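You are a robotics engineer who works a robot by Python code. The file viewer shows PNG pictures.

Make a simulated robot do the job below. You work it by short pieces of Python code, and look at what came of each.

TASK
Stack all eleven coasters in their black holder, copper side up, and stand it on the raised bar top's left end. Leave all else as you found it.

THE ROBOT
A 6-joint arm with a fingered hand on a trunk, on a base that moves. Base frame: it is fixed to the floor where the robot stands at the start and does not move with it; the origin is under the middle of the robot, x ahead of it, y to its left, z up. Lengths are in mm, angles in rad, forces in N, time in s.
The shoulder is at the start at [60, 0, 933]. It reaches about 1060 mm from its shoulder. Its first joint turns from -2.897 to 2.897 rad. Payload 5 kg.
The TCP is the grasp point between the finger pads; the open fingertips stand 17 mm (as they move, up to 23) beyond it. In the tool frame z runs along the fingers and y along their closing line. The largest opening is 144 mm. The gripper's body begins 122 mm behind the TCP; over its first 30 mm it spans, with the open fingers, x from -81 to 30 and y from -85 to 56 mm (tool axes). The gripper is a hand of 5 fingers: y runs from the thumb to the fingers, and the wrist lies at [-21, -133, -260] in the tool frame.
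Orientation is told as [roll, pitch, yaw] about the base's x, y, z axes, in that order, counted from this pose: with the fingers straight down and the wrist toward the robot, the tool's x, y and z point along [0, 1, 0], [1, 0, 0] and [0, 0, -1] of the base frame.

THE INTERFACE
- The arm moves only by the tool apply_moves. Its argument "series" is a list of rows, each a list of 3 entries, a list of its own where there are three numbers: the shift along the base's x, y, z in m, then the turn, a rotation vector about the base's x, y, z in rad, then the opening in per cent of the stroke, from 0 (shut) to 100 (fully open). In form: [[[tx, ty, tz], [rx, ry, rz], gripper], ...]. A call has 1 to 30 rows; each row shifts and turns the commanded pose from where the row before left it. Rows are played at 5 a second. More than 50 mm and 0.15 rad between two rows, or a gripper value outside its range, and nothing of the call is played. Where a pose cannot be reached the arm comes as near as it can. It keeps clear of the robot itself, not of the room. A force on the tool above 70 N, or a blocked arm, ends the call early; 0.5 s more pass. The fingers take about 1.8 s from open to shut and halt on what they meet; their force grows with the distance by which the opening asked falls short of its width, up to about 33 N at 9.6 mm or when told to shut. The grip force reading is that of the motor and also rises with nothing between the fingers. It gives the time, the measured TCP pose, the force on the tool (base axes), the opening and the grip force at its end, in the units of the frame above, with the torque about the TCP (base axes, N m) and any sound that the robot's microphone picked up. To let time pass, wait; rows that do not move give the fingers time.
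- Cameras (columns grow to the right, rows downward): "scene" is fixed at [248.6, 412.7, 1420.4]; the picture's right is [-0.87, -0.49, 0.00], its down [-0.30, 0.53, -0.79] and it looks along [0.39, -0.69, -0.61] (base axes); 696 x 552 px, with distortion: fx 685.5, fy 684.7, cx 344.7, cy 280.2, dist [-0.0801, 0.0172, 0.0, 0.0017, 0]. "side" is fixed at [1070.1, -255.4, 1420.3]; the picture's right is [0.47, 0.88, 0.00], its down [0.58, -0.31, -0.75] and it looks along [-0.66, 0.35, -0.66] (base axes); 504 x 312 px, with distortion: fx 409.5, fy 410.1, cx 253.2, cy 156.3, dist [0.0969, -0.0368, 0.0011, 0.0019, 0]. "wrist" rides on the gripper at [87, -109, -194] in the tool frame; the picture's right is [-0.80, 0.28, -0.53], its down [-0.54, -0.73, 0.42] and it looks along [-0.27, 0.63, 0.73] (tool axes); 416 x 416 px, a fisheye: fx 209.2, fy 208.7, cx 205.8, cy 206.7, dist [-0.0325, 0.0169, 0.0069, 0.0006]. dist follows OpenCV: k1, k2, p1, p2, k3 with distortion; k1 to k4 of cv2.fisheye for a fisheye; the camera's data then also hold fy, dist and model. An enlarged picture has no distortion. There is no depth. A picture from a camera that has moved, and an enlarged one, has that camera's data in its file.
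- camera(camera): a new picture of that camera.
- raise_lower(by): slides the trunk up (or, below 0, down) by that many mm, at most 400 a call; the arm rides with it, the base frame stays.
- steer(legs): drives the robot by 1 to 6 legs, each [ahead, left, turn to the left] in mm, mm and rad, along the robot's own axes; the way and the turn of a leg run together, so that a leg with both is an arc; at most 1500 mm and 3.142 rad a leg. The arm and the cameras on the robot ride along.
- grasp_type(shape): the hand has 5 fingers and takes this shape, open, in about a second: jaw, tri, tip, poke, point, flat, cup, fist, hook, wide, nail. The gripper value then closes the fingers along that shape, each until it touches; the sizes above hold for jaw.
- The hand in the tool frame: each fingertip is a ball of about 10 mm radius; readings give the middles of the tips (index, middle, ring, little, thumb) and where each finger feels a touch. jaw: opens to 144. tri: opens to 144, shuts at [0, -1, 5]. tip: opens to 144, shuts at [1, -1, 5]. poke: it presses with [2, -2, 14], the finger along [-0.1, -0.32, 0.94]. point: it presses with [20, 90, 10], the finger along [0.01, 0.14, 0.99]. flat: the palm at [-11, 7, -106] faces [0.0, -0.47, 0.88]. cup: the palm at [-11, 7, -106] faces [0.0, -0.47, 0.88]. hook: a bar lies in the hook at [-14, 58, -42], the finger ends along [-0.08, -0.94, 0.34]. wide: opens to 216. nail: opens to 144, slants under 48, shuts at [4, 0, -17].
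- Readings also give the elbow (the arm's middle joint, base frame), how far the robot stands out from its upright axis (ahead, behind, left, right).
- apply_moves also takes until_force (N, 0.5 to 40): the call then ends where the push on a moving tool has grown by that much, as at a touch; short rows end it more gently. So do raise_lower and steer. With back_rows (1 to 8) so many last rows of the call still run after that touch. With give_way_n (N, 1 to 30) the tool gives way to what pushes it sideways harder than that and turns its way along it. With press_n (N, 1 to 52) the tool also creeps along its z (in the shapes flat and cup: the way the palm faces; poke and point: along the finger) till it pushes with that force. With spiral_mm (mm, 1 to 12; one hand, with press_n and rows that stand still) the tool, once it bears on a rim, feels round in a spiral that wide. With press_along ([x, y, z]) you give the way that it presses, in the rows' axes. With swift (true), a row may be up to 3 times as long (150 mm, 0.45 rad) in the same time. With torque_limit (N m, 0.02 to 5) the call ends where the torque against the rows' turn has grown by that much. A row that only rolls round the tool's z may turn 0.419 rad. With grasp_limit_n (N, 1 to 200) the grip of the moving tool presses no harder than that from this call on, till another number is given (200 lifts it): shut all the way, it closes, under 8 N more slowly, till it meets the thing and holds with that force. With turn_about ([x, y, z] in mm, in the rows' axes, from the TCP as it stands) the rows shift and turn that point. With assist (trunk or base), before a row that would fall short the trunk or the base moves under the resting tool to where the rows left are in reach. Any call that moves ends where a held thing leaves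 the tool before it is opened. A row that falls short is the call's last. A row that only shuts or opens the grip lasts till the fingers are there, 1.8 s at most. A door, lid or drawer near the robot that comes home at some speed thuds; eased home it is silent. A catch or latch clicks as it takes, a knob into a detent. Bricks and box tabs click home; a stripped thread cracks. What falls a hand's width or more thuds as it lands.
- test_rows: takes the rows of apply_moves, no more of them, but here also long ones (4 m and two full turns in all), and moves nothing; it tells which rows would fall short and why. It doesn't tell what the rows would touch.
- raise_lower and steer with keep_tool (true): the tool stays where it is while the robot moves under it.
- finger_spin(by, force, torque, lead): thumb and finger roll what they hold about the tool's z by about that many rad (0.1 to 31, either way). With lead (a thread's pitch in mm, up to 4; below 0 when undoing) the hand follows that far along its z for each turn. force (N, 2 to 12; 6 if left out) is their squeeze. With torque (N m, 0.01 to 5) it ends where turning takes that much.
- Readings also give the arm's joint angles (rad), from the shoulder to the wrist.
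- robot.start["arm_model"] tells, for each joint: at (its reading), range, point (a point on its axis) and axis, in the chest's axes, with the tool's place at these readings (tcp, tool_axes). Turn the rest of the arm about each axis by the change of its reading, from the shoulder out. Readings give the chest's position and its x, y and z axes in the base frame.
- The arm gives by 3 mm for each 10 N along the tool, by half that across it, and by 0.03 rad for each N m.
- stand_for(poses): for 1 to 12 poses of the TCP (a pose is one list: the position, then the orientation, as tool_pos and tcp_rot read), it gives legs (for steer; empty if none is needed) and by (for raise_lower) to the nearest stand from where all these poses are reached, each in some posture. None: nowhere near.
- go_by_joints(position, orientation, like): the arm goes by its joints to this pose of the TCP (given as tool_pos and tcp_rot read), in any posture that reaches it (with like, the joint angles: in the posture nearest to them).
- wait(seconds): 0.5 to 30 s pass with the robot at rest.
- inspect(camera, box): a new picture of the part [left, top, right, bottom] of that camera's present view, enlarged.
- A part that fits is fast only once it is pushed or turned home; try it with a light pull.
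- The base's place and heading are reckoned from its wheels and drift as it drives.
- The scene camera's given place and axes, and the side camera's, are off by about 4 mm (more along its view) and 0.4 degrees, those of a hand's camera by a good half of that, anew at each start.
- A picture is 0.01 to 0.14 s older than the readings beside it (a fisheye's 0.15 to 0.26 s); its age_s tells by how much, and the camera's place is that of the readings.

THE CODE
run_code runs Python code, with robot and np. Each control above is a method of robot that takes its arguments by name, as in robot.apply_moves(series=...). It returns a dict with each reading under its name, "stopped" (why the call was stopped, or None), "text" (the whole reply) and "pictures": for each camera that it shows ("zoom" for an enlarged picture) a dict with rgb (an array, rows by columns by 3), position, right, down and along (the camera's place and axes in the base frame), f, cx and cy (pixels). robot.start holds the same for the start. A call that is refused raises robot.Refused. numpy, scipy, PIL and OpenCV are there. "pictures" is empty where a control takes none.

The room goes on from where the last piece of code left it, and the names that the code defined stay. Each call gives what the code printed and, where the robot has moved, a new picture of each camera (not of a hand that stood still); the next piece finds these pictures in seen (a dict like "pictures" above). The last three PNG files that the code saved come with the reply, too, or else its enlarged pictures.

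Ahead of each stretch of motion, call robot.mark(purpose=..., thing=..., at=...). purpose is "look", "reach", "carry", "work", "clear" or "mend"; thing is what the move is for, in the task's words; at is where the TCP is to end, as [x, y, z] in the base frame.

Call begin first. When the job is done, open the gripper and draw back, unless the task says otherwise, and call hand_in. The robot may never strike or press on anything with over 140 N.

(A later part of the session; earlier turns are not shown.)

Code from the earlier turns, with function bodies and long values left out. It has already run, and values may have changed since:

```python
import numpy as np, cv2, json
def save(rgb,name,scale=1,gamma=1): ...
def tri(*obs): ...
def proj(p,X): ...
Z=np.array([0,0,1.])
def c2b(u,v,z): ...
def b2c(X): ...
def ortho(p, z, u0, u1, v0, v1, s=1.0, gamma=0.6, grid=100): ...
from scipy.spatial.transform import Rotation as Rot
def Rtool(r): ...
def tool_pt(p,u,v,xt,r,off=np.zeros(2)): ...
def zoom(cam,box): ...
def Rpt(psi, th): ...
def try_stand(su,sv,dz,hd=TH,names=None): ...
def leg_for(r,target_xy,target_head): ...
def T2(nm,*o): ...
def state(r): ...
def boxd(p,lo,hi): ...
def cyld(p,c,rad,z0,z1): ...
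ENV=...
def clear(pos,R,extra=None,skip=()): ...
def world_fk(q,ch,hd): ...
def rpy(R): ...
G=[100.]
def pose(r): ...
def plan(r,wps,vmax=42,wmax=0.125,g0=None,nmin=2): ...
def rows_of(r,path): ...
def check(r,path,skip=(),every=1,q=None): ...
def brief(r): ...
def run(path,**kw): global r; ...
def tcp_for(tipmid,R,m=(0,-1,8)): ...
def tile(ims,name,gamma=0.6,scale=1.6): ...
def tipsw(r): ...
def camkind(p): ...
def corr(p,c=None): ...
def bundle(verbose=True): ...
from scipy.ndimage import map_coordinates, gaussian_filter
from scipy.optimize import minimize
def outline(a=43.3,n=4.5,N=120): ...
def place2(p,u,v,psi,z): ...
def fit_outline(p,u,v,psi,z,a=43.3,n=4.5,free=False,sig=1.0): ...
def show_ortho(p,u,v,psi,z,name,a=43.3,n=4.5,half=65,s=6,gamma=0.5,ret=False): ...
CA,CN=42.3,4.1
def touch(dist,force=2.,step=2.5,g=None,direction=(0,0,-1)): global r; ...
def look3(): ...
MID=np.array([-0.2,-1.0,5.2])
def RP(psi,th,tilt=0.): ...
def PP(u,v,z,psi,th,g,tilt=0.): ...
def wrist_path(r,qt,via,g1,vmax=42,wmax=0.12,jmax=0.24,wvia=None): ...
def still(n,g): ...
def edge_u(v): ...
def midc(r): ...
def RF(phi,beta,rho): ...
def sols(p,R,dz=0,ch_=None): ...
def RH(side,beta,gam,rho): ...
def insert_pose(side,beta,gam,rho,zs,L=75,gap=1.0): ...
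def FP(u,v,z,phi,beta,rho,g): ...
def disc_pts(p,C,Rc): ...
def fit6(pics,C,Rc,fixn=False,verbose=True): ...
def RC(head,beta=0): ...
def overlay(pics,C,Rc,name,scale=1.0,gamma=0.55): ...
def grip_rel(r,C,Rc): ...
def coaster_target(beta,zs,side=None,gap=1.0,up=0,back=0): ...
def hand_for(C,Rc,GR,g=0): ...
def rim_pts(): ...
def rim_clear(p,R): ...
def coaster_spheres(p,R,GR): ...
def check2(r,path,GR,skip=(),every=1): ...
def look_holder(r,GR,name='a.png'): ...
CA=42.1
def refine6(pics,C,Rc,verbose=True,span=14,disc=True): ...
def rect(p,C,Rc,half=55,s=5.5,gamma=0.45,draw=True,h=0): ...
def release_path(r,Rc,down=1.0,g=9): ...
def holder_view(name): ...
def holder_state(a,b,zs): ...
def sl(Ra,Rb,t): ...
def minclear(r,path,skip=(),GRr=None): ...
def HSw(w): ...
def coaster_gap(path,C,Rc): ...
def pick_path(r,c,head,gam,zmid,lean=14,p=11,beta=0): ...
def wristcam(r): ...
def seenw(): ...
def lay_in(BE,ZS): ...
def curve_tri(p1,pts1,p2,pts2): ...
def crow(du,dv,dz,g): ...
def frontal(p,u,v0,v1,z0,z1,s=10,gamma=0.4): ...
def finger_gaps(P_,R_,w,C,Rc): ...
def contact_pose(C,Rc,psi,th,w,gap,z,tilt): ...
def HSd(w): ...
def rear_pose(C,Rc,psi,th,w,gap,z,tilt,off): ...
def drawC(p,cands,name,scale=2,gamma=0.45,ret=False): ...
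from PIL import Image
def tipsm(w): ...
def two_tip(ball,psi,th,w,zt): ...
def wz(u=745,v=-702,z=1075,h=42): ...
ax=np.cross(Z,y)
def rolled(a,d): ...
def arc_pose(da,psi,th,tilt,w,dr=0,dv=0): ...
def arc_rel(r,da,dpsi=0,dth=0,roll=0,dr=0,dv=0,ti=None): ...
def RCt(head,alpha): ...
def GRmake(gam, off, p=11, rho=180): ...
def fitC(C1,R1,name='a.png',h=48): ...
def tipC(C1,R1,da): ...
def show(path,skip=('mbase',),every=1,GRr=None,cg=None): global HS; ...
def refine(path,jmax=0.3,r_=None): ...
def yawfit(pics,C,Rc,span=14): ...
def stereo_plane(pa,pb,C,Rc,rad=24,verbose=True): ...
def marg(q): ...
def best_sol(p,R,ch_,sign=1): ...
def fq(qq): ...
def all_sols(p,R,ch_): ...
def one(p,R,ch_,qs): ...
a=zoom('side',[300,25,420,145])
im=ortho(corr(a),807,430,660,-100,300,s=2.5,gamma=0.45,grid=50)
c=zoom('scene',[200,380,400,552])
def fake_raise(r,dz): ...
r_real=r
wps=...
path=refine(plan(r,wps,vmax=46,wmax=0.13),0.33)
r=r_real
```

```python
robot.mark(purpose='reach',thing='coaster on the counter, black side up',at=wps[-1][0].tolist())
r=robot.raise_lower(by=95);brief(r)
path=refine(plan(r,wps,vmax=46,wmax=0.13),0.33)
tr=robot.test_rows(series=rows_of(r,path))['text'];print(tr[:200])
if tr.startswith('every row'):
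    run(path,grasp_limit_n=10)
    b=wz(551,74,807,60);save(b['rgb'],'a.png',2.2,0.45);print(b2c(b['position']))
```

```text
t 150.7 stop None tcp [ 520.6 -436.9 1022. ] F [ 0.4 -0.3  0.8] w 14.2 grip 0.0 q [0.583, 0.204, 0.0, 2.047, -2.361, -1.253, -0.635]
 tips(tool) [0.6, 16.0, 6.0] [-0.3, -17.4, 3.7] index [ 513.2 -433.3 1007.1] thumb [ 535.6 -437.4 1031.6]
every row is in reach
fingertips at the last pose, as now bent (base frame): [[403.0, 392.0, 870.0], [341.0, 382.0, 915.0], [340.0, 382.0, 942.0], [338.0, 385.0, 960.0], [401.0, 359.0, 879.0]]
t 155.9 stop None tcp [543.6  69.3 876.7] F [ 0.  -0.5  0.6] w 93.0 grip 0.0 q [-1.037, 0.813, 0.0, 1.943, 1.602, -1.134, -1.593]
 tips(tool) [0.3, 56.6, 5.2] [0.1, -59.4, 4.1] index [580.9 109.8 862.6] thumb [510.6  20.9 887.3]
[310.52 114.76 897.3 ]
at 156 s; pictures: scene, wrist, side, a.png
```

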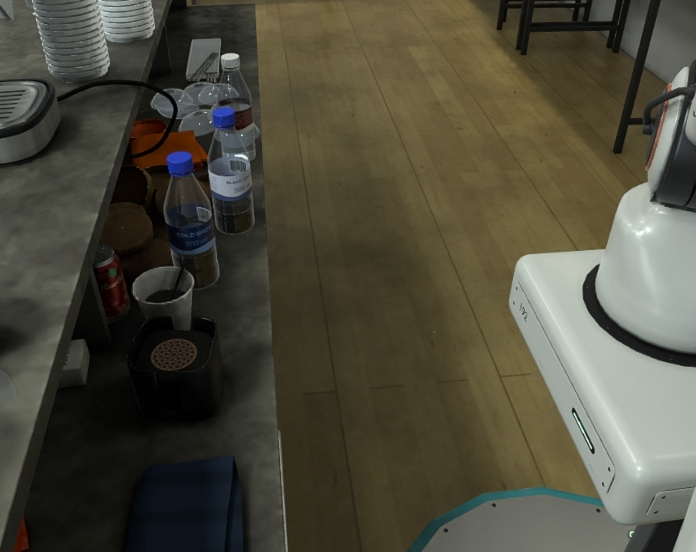

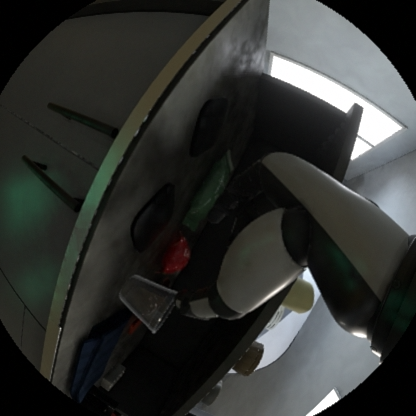

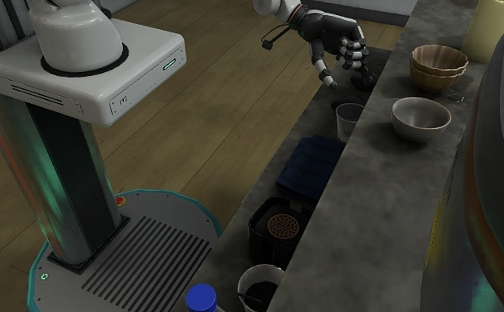

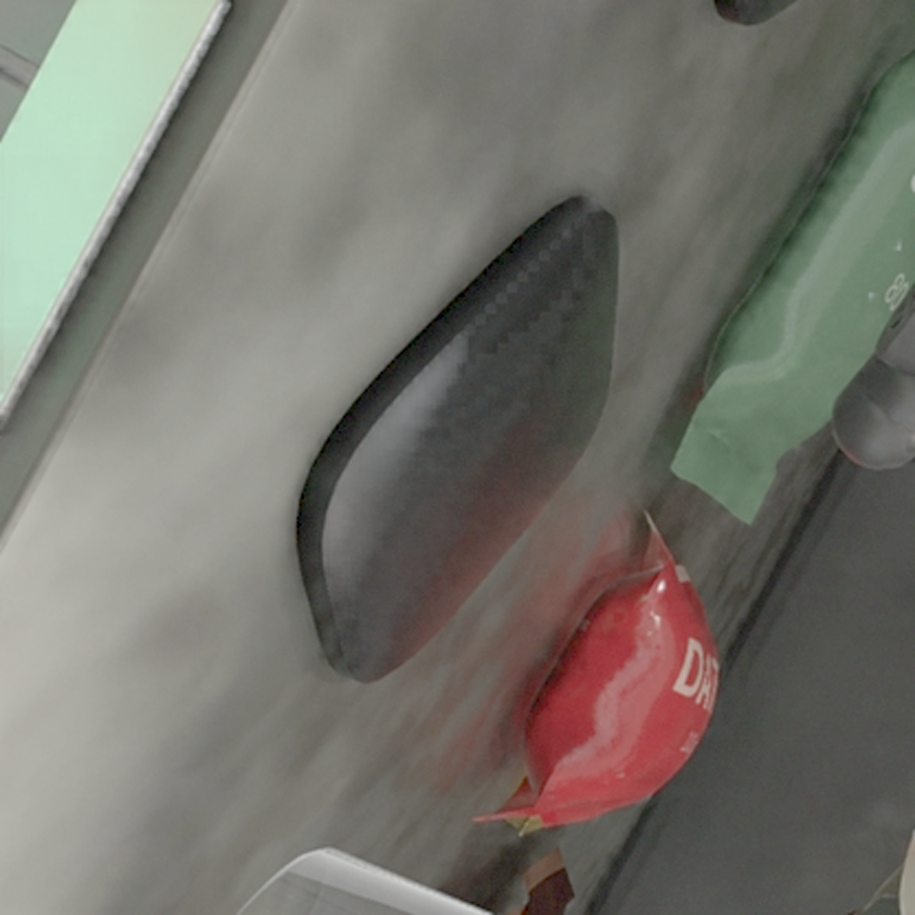

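```python
from scipy.spatial import ConvexHull
def sil(pc,C,R_,th=5.0,N=120):
    o,_=outline(CA,CN,N);X_=np.vstack([C+o@R_[:,:2].T-0.6*R_[:,2],C+o@R_[:,:2].T-th*R_[:,2]]);q=proj(pc,X_)
    h=q[ConvexHull(q).vertices];h=np.vstack([h,h[:1]]);s=np.r_[0,np.cumsum(np.linalg.norm(np.diff(h,axis=0),axis=1))]
    t=np.linspace(0,s[-1],140,endpoint=False);f=lambda t:np.c_[np.interp(t%s[-1],s,h[:,0]),np.interp(t%s[-1],s,h[:,1])]
    P_=f(t);d=f(t+1)-f(t-1);d/=np.linalg.norm(d,axis=1)[:,None];return P_,np.c_[d[:,1],-d[:,0]]
def silfit(pics,u,v,yaw,z=807,freez=False,wts=None,verbose=True,sign=1):
    x=np.array([u,v,yaw,z],float)
    for sg in(5,2.5,1.3):
        gs=[(corr(p),gaussian_filter(np.log(p['rgb'].astype(float).mean(2)+4),sg)) for p in pics]
        def f(y):
            t=0;zz=y[3] if freez else z
            for k,(pc,g) in enumerate(gs):
                P_,n=sil(pc,c2b(y[0],y[1],zz),RC(y[2]));m=lambda Q:map_coordinates(g,Q[:,::-1].T,order=1,mode='nearest')
                d=m(P_+n*sg)-m(P_-n*sg);d=d*sign if sign else np.abs(d);t+=np.tanh(d/0.5).mean()*(1 if wts is None else wts[k])
            return -t
        s=minimize(f,x,method='Nelder-Mead',options=dict(initial_simplex=np.vstack([x,x+np.diag([2,2,3,1])*sg/4]),xatol=0.05,fatol=1e-4));x=s.x
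    if not freez: x[3]=z
    if verbose: print('sil',x.round(1),round(-s.fun,2))
    return x
xD=silfit([b],551,74,-39);xD2=silfit([b],551,74,-39,freez=True)
e_=wz(561,219,807,45);xE=silfit([e_],561,219,-45)
sa=zoom('side',[330,55,400,125])
i1=drawC(b,[(c2b(xD[0],xD[1],807),RC(xD[2]))],'',1.5,ret=True);i2=drawC(e_,[(c2b(xE[0],xE[1],807),RC(xE[2]))],'',1.5,ret=True)
Image.fromarray(np.hstack([i1,i2])).save('a.png')
drawC(a,[(c2b(xD[0],xD[1],807),RC(xD[2])),(c2b(xE[0],xE[1],807),RC(xE[2]))],'b.png',2.4)
WD=robot.camera(camera='wrist')['pictures']['wrist']
im=ortho(corr(WD),801,420,700,-100,330,s=2.5,gamma=0.4,grid=50);Image.fromarray(im).save('c.png')
```

```text
sil [547.2  73.3 -37.6 807. ] 0.52
sil [556.2  70.  -37.  802.7] 0.73
sil [555.  211.6 -49.6 807. ] 0.5
at 156 s; pictures: a.png, b.png, c.png
```

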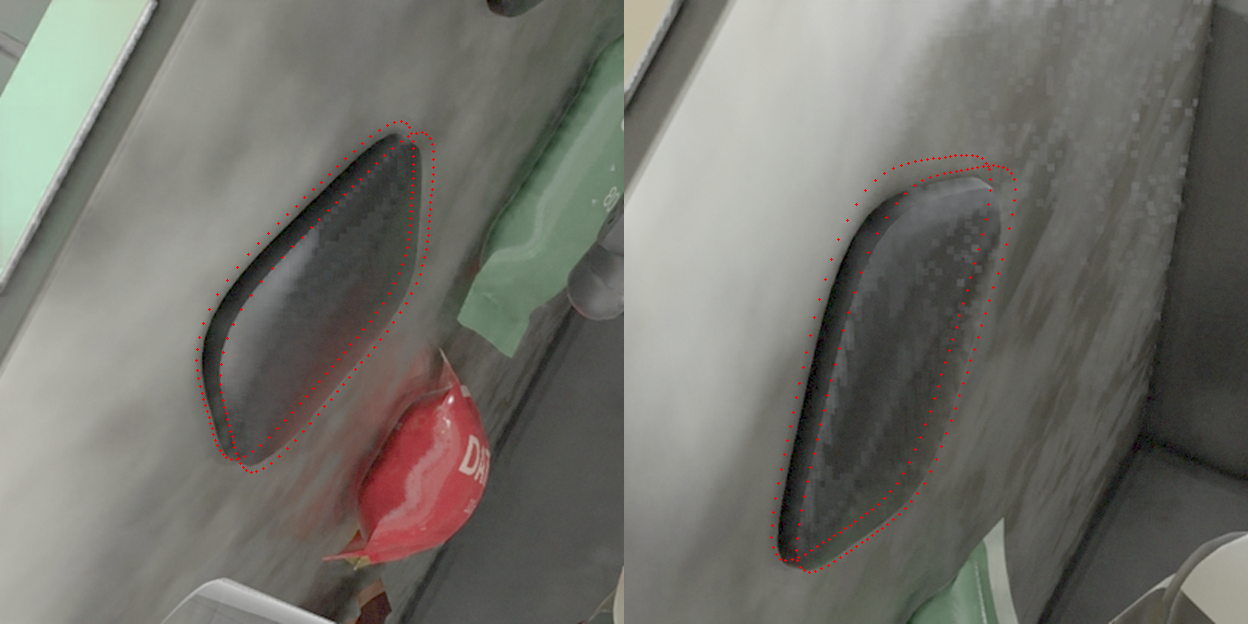

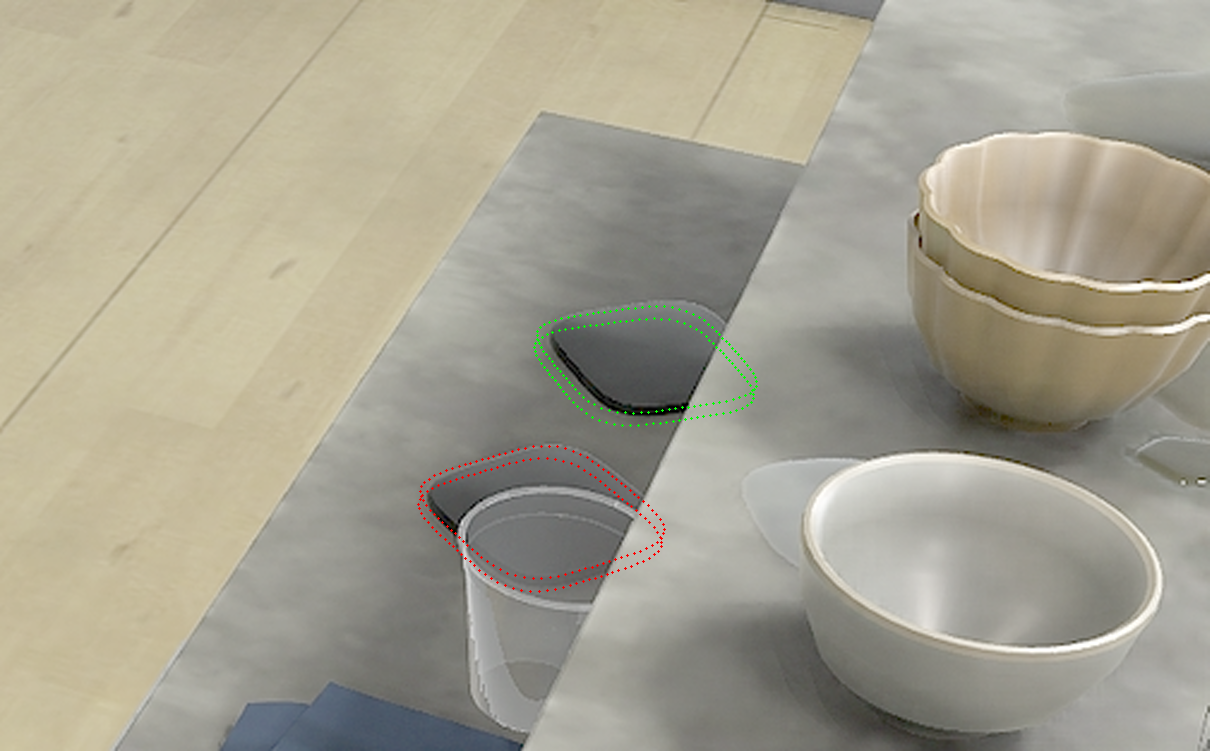

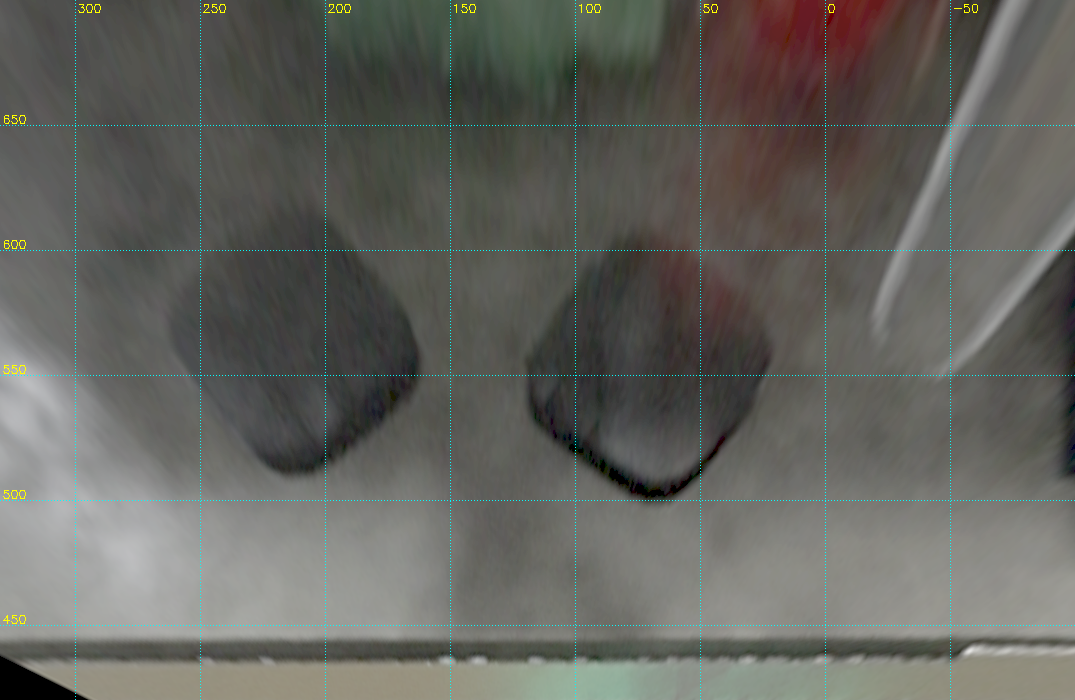

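```python
xE=silfit([e_],561,213,-47,z=804,freez=True)
xD=xD2;ENV['counter']=('b',(447,-2000,0),(1000,440,798))
t=PP(xD[0],xD[1],813,xD[2]+90,66,65,1.0)
path=plan(r,[PP(xD[0]-1,xD[1],838,xD[2]+90,66,65,3),t],vmax=20,wmax=0.08);show(path,skip=(),cg=(c2b(xD[0],xD[1],803.5),RC(xD[2])))
robot.mark(purpose='reach',thing='coaster on the counter, black side up',at=(t[0]-Z*5).tolist())
run(path)
b=wz(xD[0],xD[1],805,60);save(b['rgb'],'a.png',2.2,0.45)
```

```text
sil [565.  213.6 -47.9 803.3] 0.62
0 [546.  71. 870.] 66 [-1.03  0.84  1.95  1.56 -1.16 -1.51] dq 0.08 e 0.0 [('ccup', (41, 1)), ('counter', (51, 0)), ('bar', (84, 13))] [46. 66.]
1 [550.  73. 854.] 65 [-1.03  0.89  1.95  1.5  -1.22 -1.36] dq 0.15 e 0.0 [('ccup', (39, 1)), ('counter', (40, 0)), ('towel', (90, 1))] [36. 46.]
2 [552.  74. 836.] 65 [-1.03  0.95  1.93  1.46 -1.27 -1.25] dq 0.11 e 0.0 [('counter', (24, 0)), ('ccup', (38, 1)), ('towel', (86, 1))] [22. 25.]
3 [553.  74. 821.] 65 [-1.03  0.99  1.91  1.45 -1.3  -1.19] dq 0.06 e 0.0 [('counter', (11, 0)), ('ccup', (38, 1)), ('towel', (85, 1))] [11. 11.]
4 [553.  74. 815.] 65 [-1.03  1.01  1.9   1.44 -1.31 -1.17] dq 0.02 e 0.0 [('counter', (5, 0)), ('ccup', (38, 1)), ('towel', (85, 1))] [7. 6.]
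t 157.4 stop None tcp [552.3  74.3 815.1] F [-0.5 -0.3  0.3] w 93.0 grip 0.0 q [-1.028, 1.009, 0.0, 1.901, 1.445, -1.312, -1.169]
 tips(tool) [0.3, 56.6, 5.2] [0.1, -59.4, 4.1] index [590.1 116.7 812. ] thumb [519.5  24.7 814.1]
at 157 s; pictures: scene, wrist, side, a.png
```

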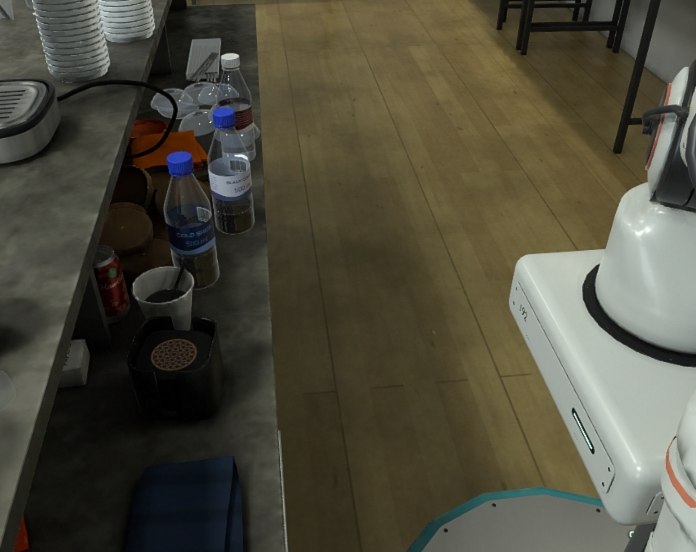

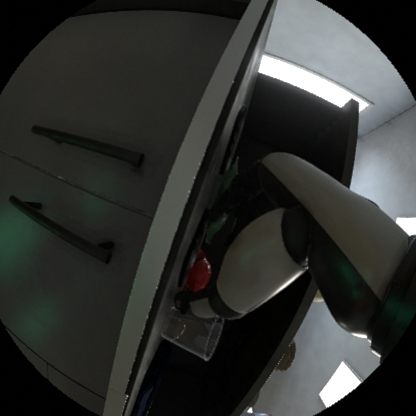

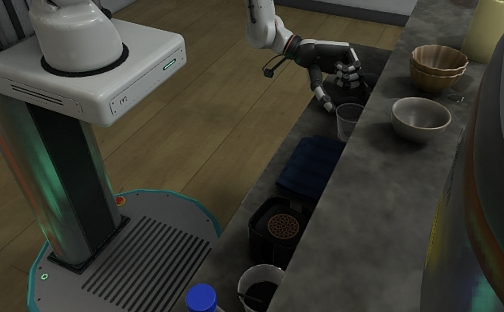

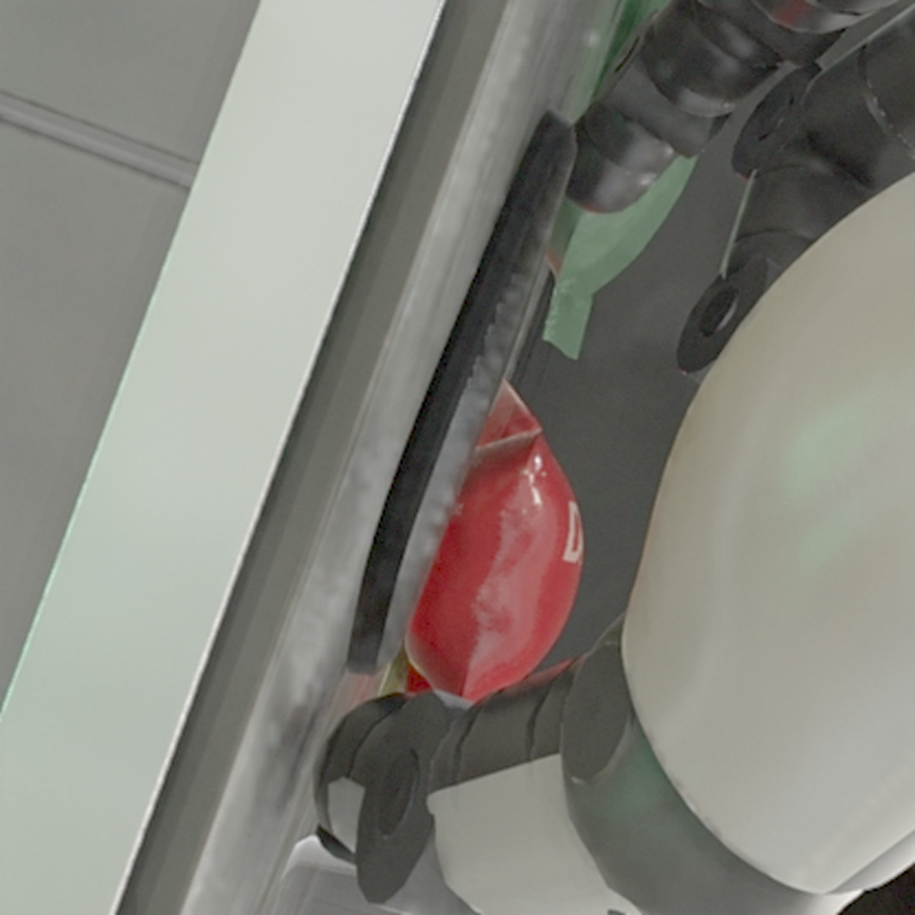

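```python
WD2=robot.camera(camera='wrist')['pictures']['wrist']
def profile(p,v,angs):
    pc=corr(p);c=b2c(pc['position']);out=[]
    for dv in np.arange(-25,26,5):
        X_=np.array([c2b(450,v+dv,c[2]+(450-c[0])*np.tan(np.radians(a_))) for a_ in angs]);q=proj(pc,X_)
        out.append(map_coordinates(p['rgb'].astype(float).mean(2),q[:,::-1].T,order=1))
    return np.mean(out,0),c
import matplotlib;matplotlib.use('Agg');import matplotlib.pyplot as plt
fig,ax=plt.subplots(2,1,figsize=(12,7))
for k,(p_,angs) in enumerate(((WD,np.arange(-48,-28,0.05)),(WD2,np.arange(-28,-2,0.05)))):
    pr,c=profile(p_,90,angs);ax[k].plot(angs,pr);ax[k].grid();ax[k].set_title(str(c.round(1)))
plt.savefig('a.png')
tile([WD,WD2],'b.png',0.45,1.9)
```

```text
Traceback (most recent call last):
  File "code135", line 8, in <module>
    import matplotlib;matplotlib.use('Agg');import matplotlib.pyplot as plt
    ^^^^^^^^^^^^^^^^^
ModuleNotFoundError: No module named 'matplotlib'
at 157 s; pictures: none, as the robot has not moved
```

```python
from scipy.signal import find_peaks
E_=[]
for k,(p_,angs) in enumerate(((WD,np.arange(-48,-28,0.05)),(WD2,np.arange(-28,-2,0.05)))):
    pr,c=profile(p_,90,angs);g=np.gradient(gaussian_filter(np.log(pr+3),2));pk,_=find_peaks(np.abs(g),height=0.008)
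    print(c.round(1),[(round(angs[i],2),round(g[i],3)) for i in pk]);E_.append(c)
tile([WD,WD2],'b.png',0.45,1.9)
```

```text
[313.1 115.6 895. ] [(np.float64(-42.4), np.float64(-0.011)), (np.float64(-41.8), np.float64(0.096)), (np.float64(-37.25), np.float64(-0.116)), (np.float64(-36.55), np.float64(0.017)), (np.float64(-35.75), np.float64(0.065)), (np.float64(-34.8), np.float64(-0.008))]
[322.1 115.5 813.9] [(np.float64(-24.6), np.float64(0.009)), (np.float64(-16.3), np.float64(0.081)), (np.float64(-9.05), np.float64(-0.156)), (np.float64(-8.4), np.float64(0.029)), (np.float64(-6.95), np.float64(0.074)), (np.float64(-6.05), np.float64(-0.011)), (np.float64(-4.0), np.float64(-0.111)), (np.float64(-3.2), np.float64(0.072))]
at 157 s; pictures: b.png
```

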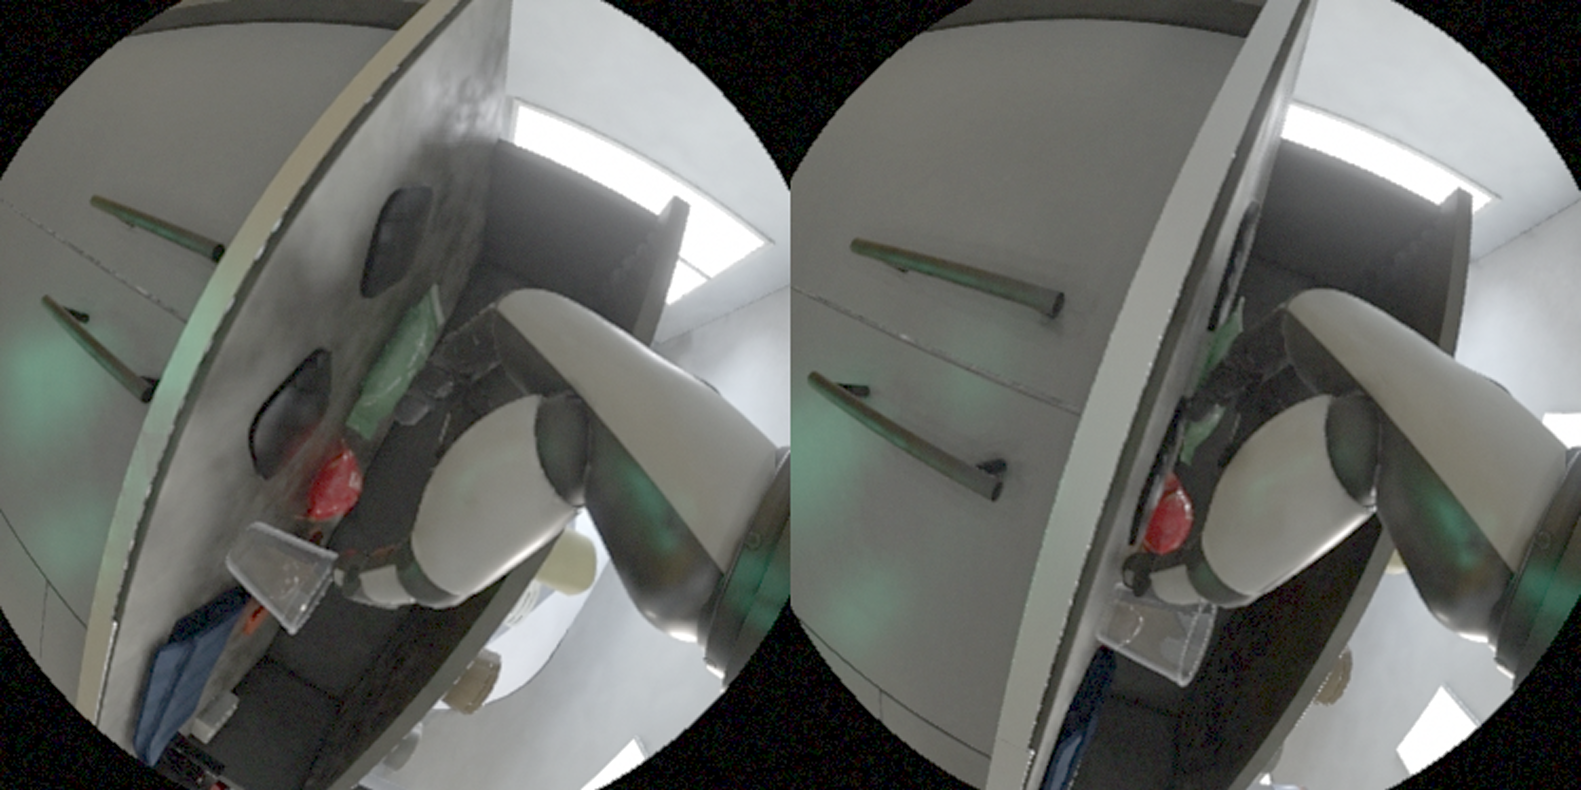

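```python
def inter(a1,a2):
    t1,t2=np.tan(np.radians([a1,a2]));c1,c2=E_
    u=(c2[2]-c1[2]+t1*c1[0]-t2*c2[0])/(t1-t2);return round(u,1),round(c1[2]+t1*(u-c1[0]),1)
print('band bottom',inter(-41.8,-16.3),'band top',inter(-37.25,-9.05),'top edge',inter(-35.75,-6.95))
f=1.9
for nm,p1,p2 in(('h1 top',(218,253),(1058-790,305)),('h1 bot',(93,202),(853-790,246)),('h2 top',(150,396),(996-790,490)),('h2 bot',(45,298),(812-790,376)),('h2 foot',(85,317),(866-790,390))):
    X_=tri((corr(WD),p1[0]/f,p1[1]/f),(corr(WD2),p2[0]/f,p2[1]/f));print(nm,b2c(X_[0] if isinstance(X_,tuple) else X_).round(0))
```

```text
band bottom (np.float64(443.4), np.float64(778.5)) band top (np.float64(445.5), np.float64(794.3)) top edge (np.float64(446.8), np.float64(798.7))
h1 top [483. 138. 739.]
h1 bot [479. 137. 580.]
h2 top [489.  46. 736.]
h2 bot [478.  52. 583.]
h2 foot [510.  52. 607.]
at 157 s; pictures: none, as the robot has not moved
```

```python
b1=zoom('wrist',[150,205,250,305]) if False else b
x_=silfit([b],553,71,-37,z=804.5,freez=True)
print('mid',midc(r))
drawC(b,[(c2b(x_[0],x_[1],x_[3]),RC(x_[2])),(c2b(556,70,803),RC(-37))],'a.png',2.2)
```

```text
sil [674.7  37.7 -31.5 795. ] 0.8
mid [555.58  70.61 813.2 ]
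at 157 s; pictures: a.png
```

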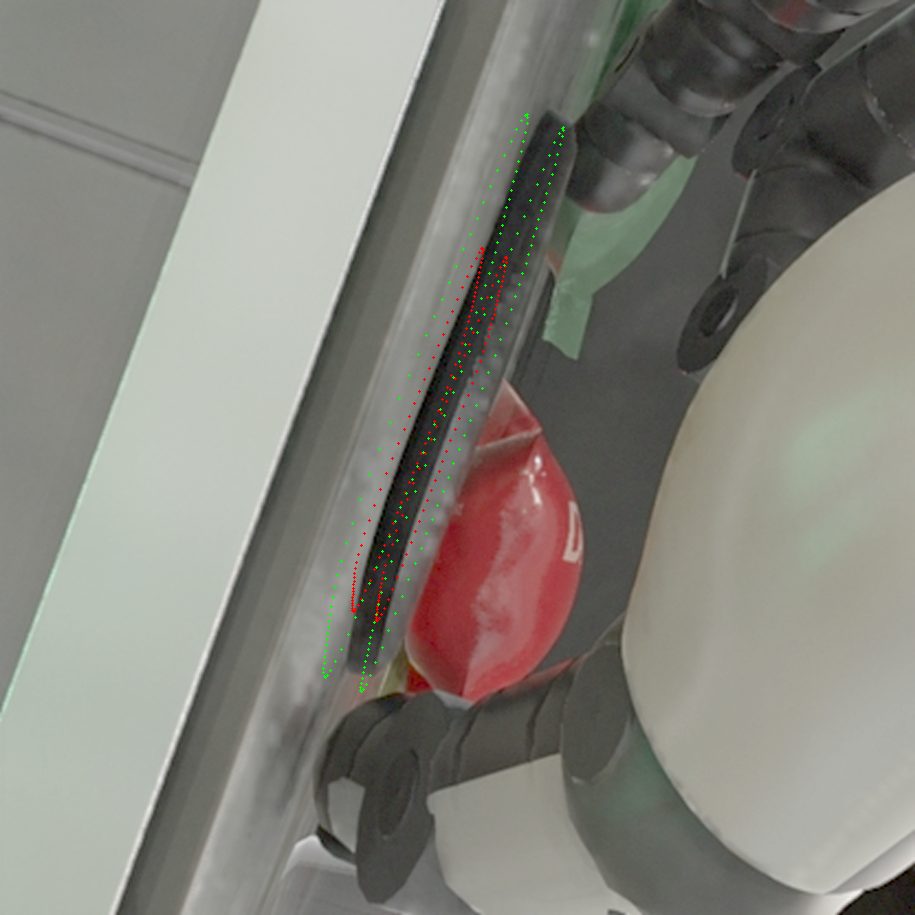

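```python
touch(8,force=2.0,step=2.0,g=61)
print('mid',midc(r))
r=robot.apply_moves(series=still(1,0),grasp_limit_n=4,press_n=3,press_along=[0,0,-1]);G[0]=0;brief(r);print('mid',midc(r))
b=wz(553,72,805,60);save(b['rgb'],'a.png',2.2,0.45)
```

```text
t 158.7 stop stopped in row 4: the force on the tool changed by as much as was asked; the commanded pose now lies on the row's line, as far along as the tool got tcp [553.4  74.9 810.8] F [-0.8 -1.3  2.5] w 88.1 grip 0.1 q [-1.028, 1.021, 0.0, 1.892, 1.443, -1.316, -1.164]
 tips(tool) [0.1, 54.6, 5.5] [-1.3, -55.0, 4.2] index [590.2 115.5 807.8] thumb [523.8  28.4 811. ]
 > touch: [[7.6, 55.5, 10.8], -, -, -, [8.7, -55.2, 8.3]]
 > stopped in row 4: the force on the tool changed by as much as was asked; the commanded pose now lies on the row's line, as far along as the tool got
mid [556.63  71.21 808.89]
t 159.6 stop None tcp [552.8  74.  811.9] F [-0.4  0.2  2.4] w 81.3 grip 3.8 q [-1.028, 1.019, 0.0, 1.895, 1.443, -1.316, -1.161]
 tips(tool) [0.0, 50.0, 6.0] [-1.5, -51.0, 5.6] index [587.3 110.6 808.9] thumb [526.7  29.8 811.6]
 > touch: [[4.2, 49.2, 9.6], -, -, -, [5.8, -46.4, 7.0]]
mid [556.06  70.26 809.99]
at 160 s; pictures: scene, wrist, side, a.png
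```

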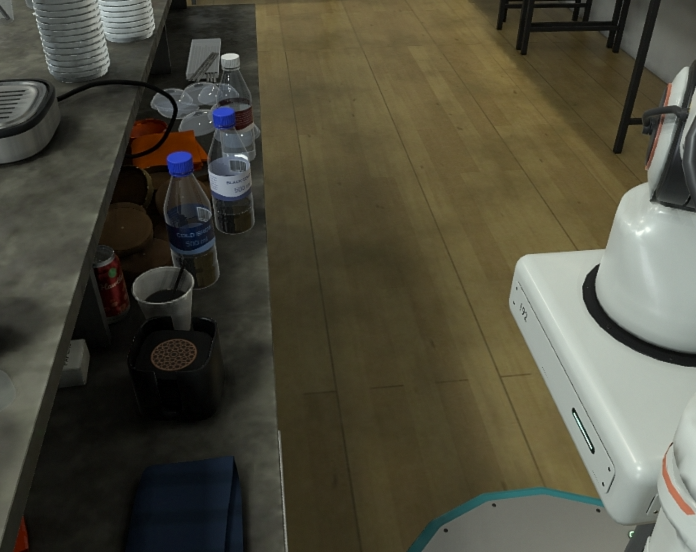

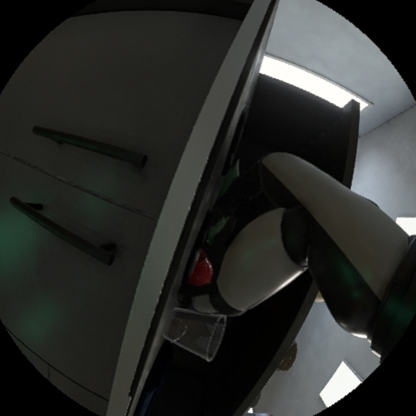

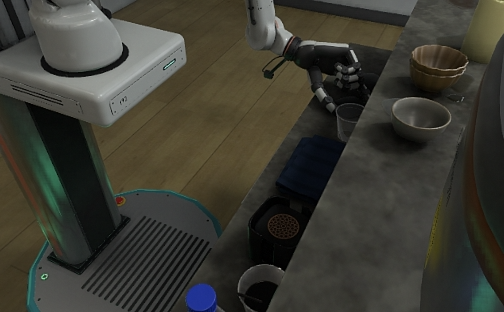

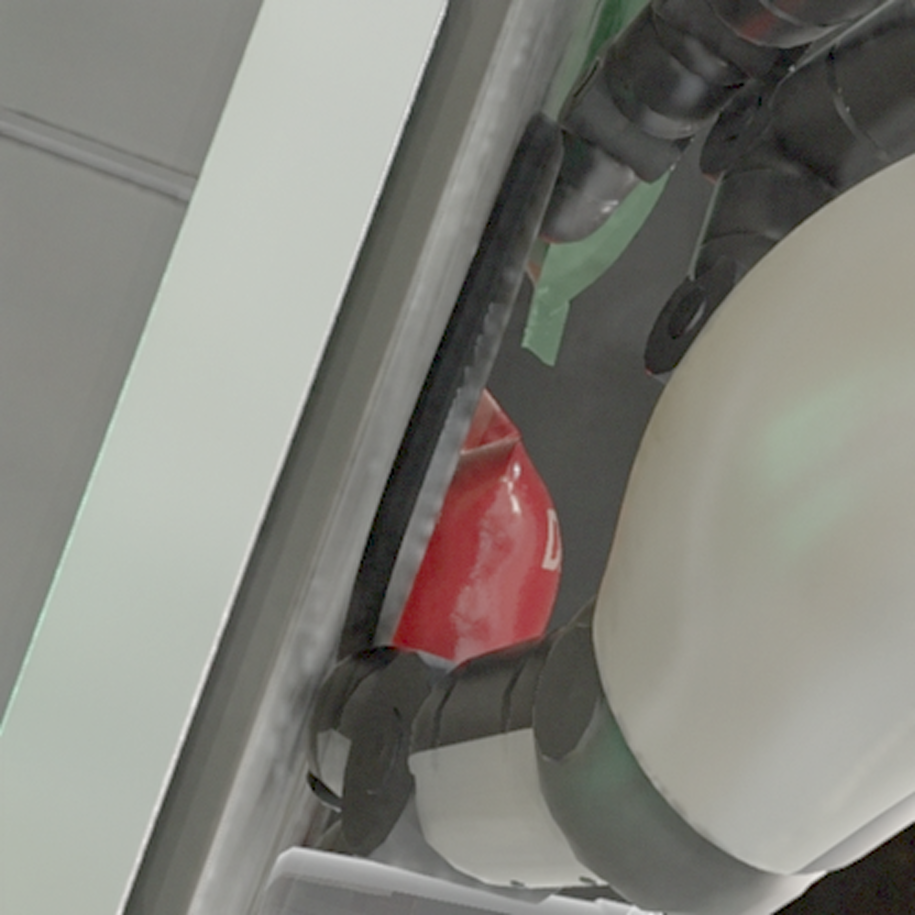

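```python
def drag_path(r,du,dv,dyaw,vmax=13):
    p,R=pose(r);m=p+R@MID;Q=Rot.from_euler('z',np.radians(dyaw)).as_matrix();m2=m+c2b(du,dv,0)
    return plan(r,[(m2-Q@R@MID,Q@R,0)],vmax=vmax,wmax=0.05)
path=drag_path(r,-85.5,4,-4);show(path,skip=('counter',),every=3)
robot.mark(purpose='carry',thing='coaster on the counter, black side up',at=path[-1][0].tolist())
run(path,press_n=3,press_along=[0,0,-1]);print('mid',midc(r))
b=wz(468,76,805,60);sa=zoom('side',[290,60,370,140]);tile([b,sa],'a.png',0.45,1.5)
```

```text
0 [546.  74. 812.] 0 [-1.04  1.02  1.9   1.47 -1.33 -1.16] dq 0.02 e 0.0 [('ccup', (61, 1)), ('towel', (122, 1)), ('bar', (125, 39))] 
3 [508.  76. 812.] 0 [-1.13  1.01  1.93  1.59 -1.36 -1.14] dq 0.04 e 0.0 [('ccup', (80, 1)), ('towel', (124, 1)), ('bar', (150, 13))] 
6 [472.  78. 812.] 0 [-1.21  1.01  1.94  1.71 -1.39 -1.12] dq 0.03 e 0.0 [('ccup', (104, 1)), ('towel', (128, 1)), ('bar', (178, 13))] 
7 [468.  78. 812.] 0 [-1.22  1.01  1.94  1.72 -1.4  -1.12] dq 0.01 e 0.0 [('ccup', (108, 1)), ('towel', (130, 1)), ('bar', (181, 13))] 
t 161.7 stop None tcp [468.6  78.8 811. ] F [0.7 0.8 2.9] w 78.8 grip 3.8 q [-1.215, 1.004, 0.0, 1.943, 1.717, -1.391, -1.122]
 tips(tool) [0.0, 50.0, 6.0] [-1.2, -50.0, 5.0] index [505.5 113.  807.8] thumb [439.7  37.8 810.8]
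 > touch: [[2.8, 44.9, 7.7], -, -, -, [3.3, -41.0, 5.6]]
mid [471.6   74.9  809.07]
at 162 s; pictures: scene, wrist, side, a.png
```

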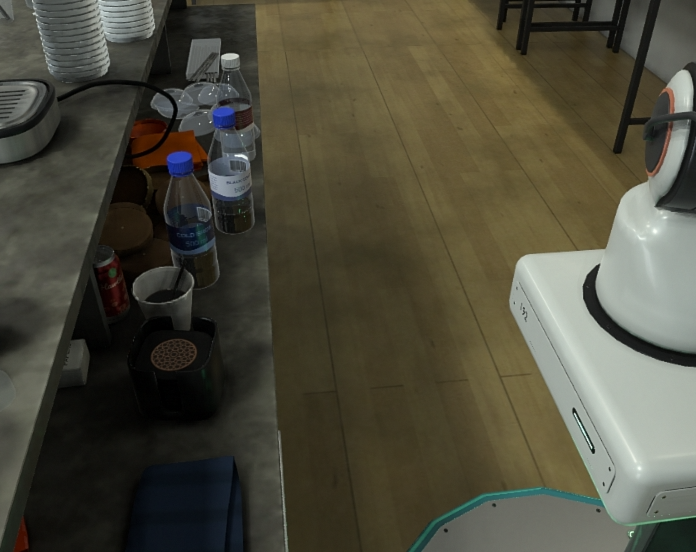

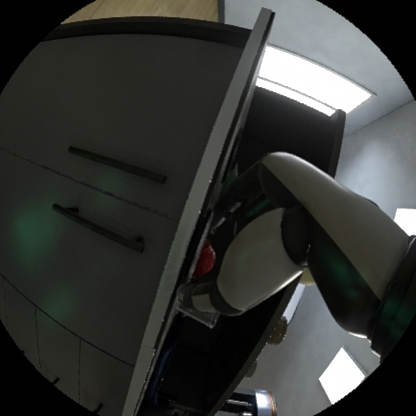

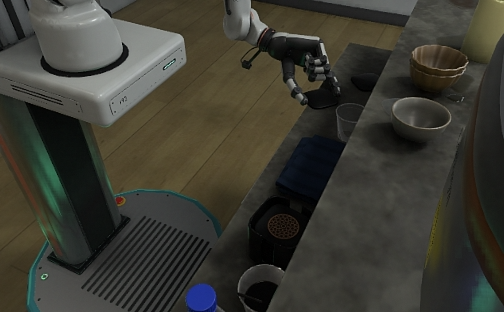

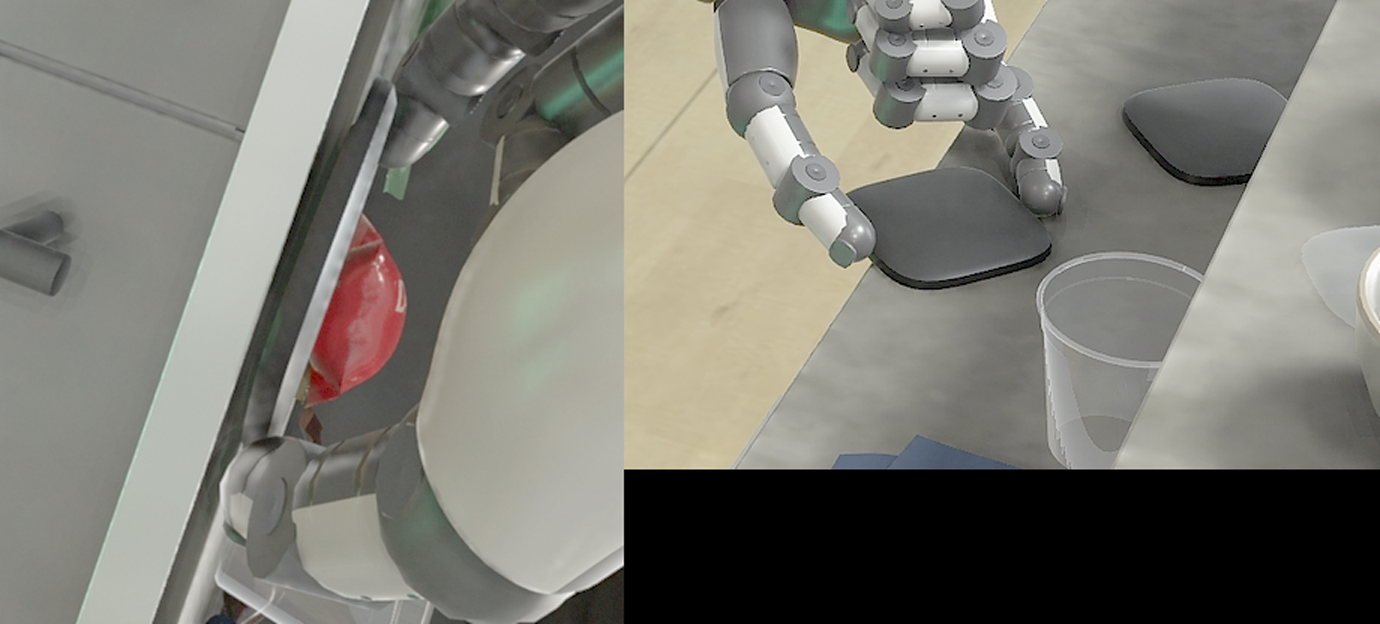

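```python
xs=silfit([sa],468,78,-41,z=806.5,sign=1)
im=ortho(corr(sa),806,400,540,0,150,s=6,gamma=0.45,grid=20)
im=im.copy();o,_=outline(CA,CN,80)
for a_,b_,_z in b2c(c2b(xs[0],xs[1],0)+o@RC(xs[2])[:,:2].T): cv2.circle(im,(int((150-b_)*6),int((540-a_)*6)),2,(255,0,0),-1)
Image.fromarray(im).save('a.png')
i1=drawC(sa,[(c2b(xs[0],xs[1],806.5),RC(xs[2]))],'',2.4,ret=True);pc=corr(sa)
for X_,rad in zip(tipsw(r),(9.2,10.3)):
    x,y=proj(pc,X_)[0];d=(X_-pc['position'])@pc['along'];cv2.circle(i1,(int((x+.5)*2.4),int((y+.5)*2.4)),int(rad*pc['f']/d*2.4),(0,255,0),1)
Image.fromarray(i1).save('b.png')
```

```text
sil [467.2  82.1 -46.1 806.5] 0.57
at 162 s; pictures: a.png, b.png
```

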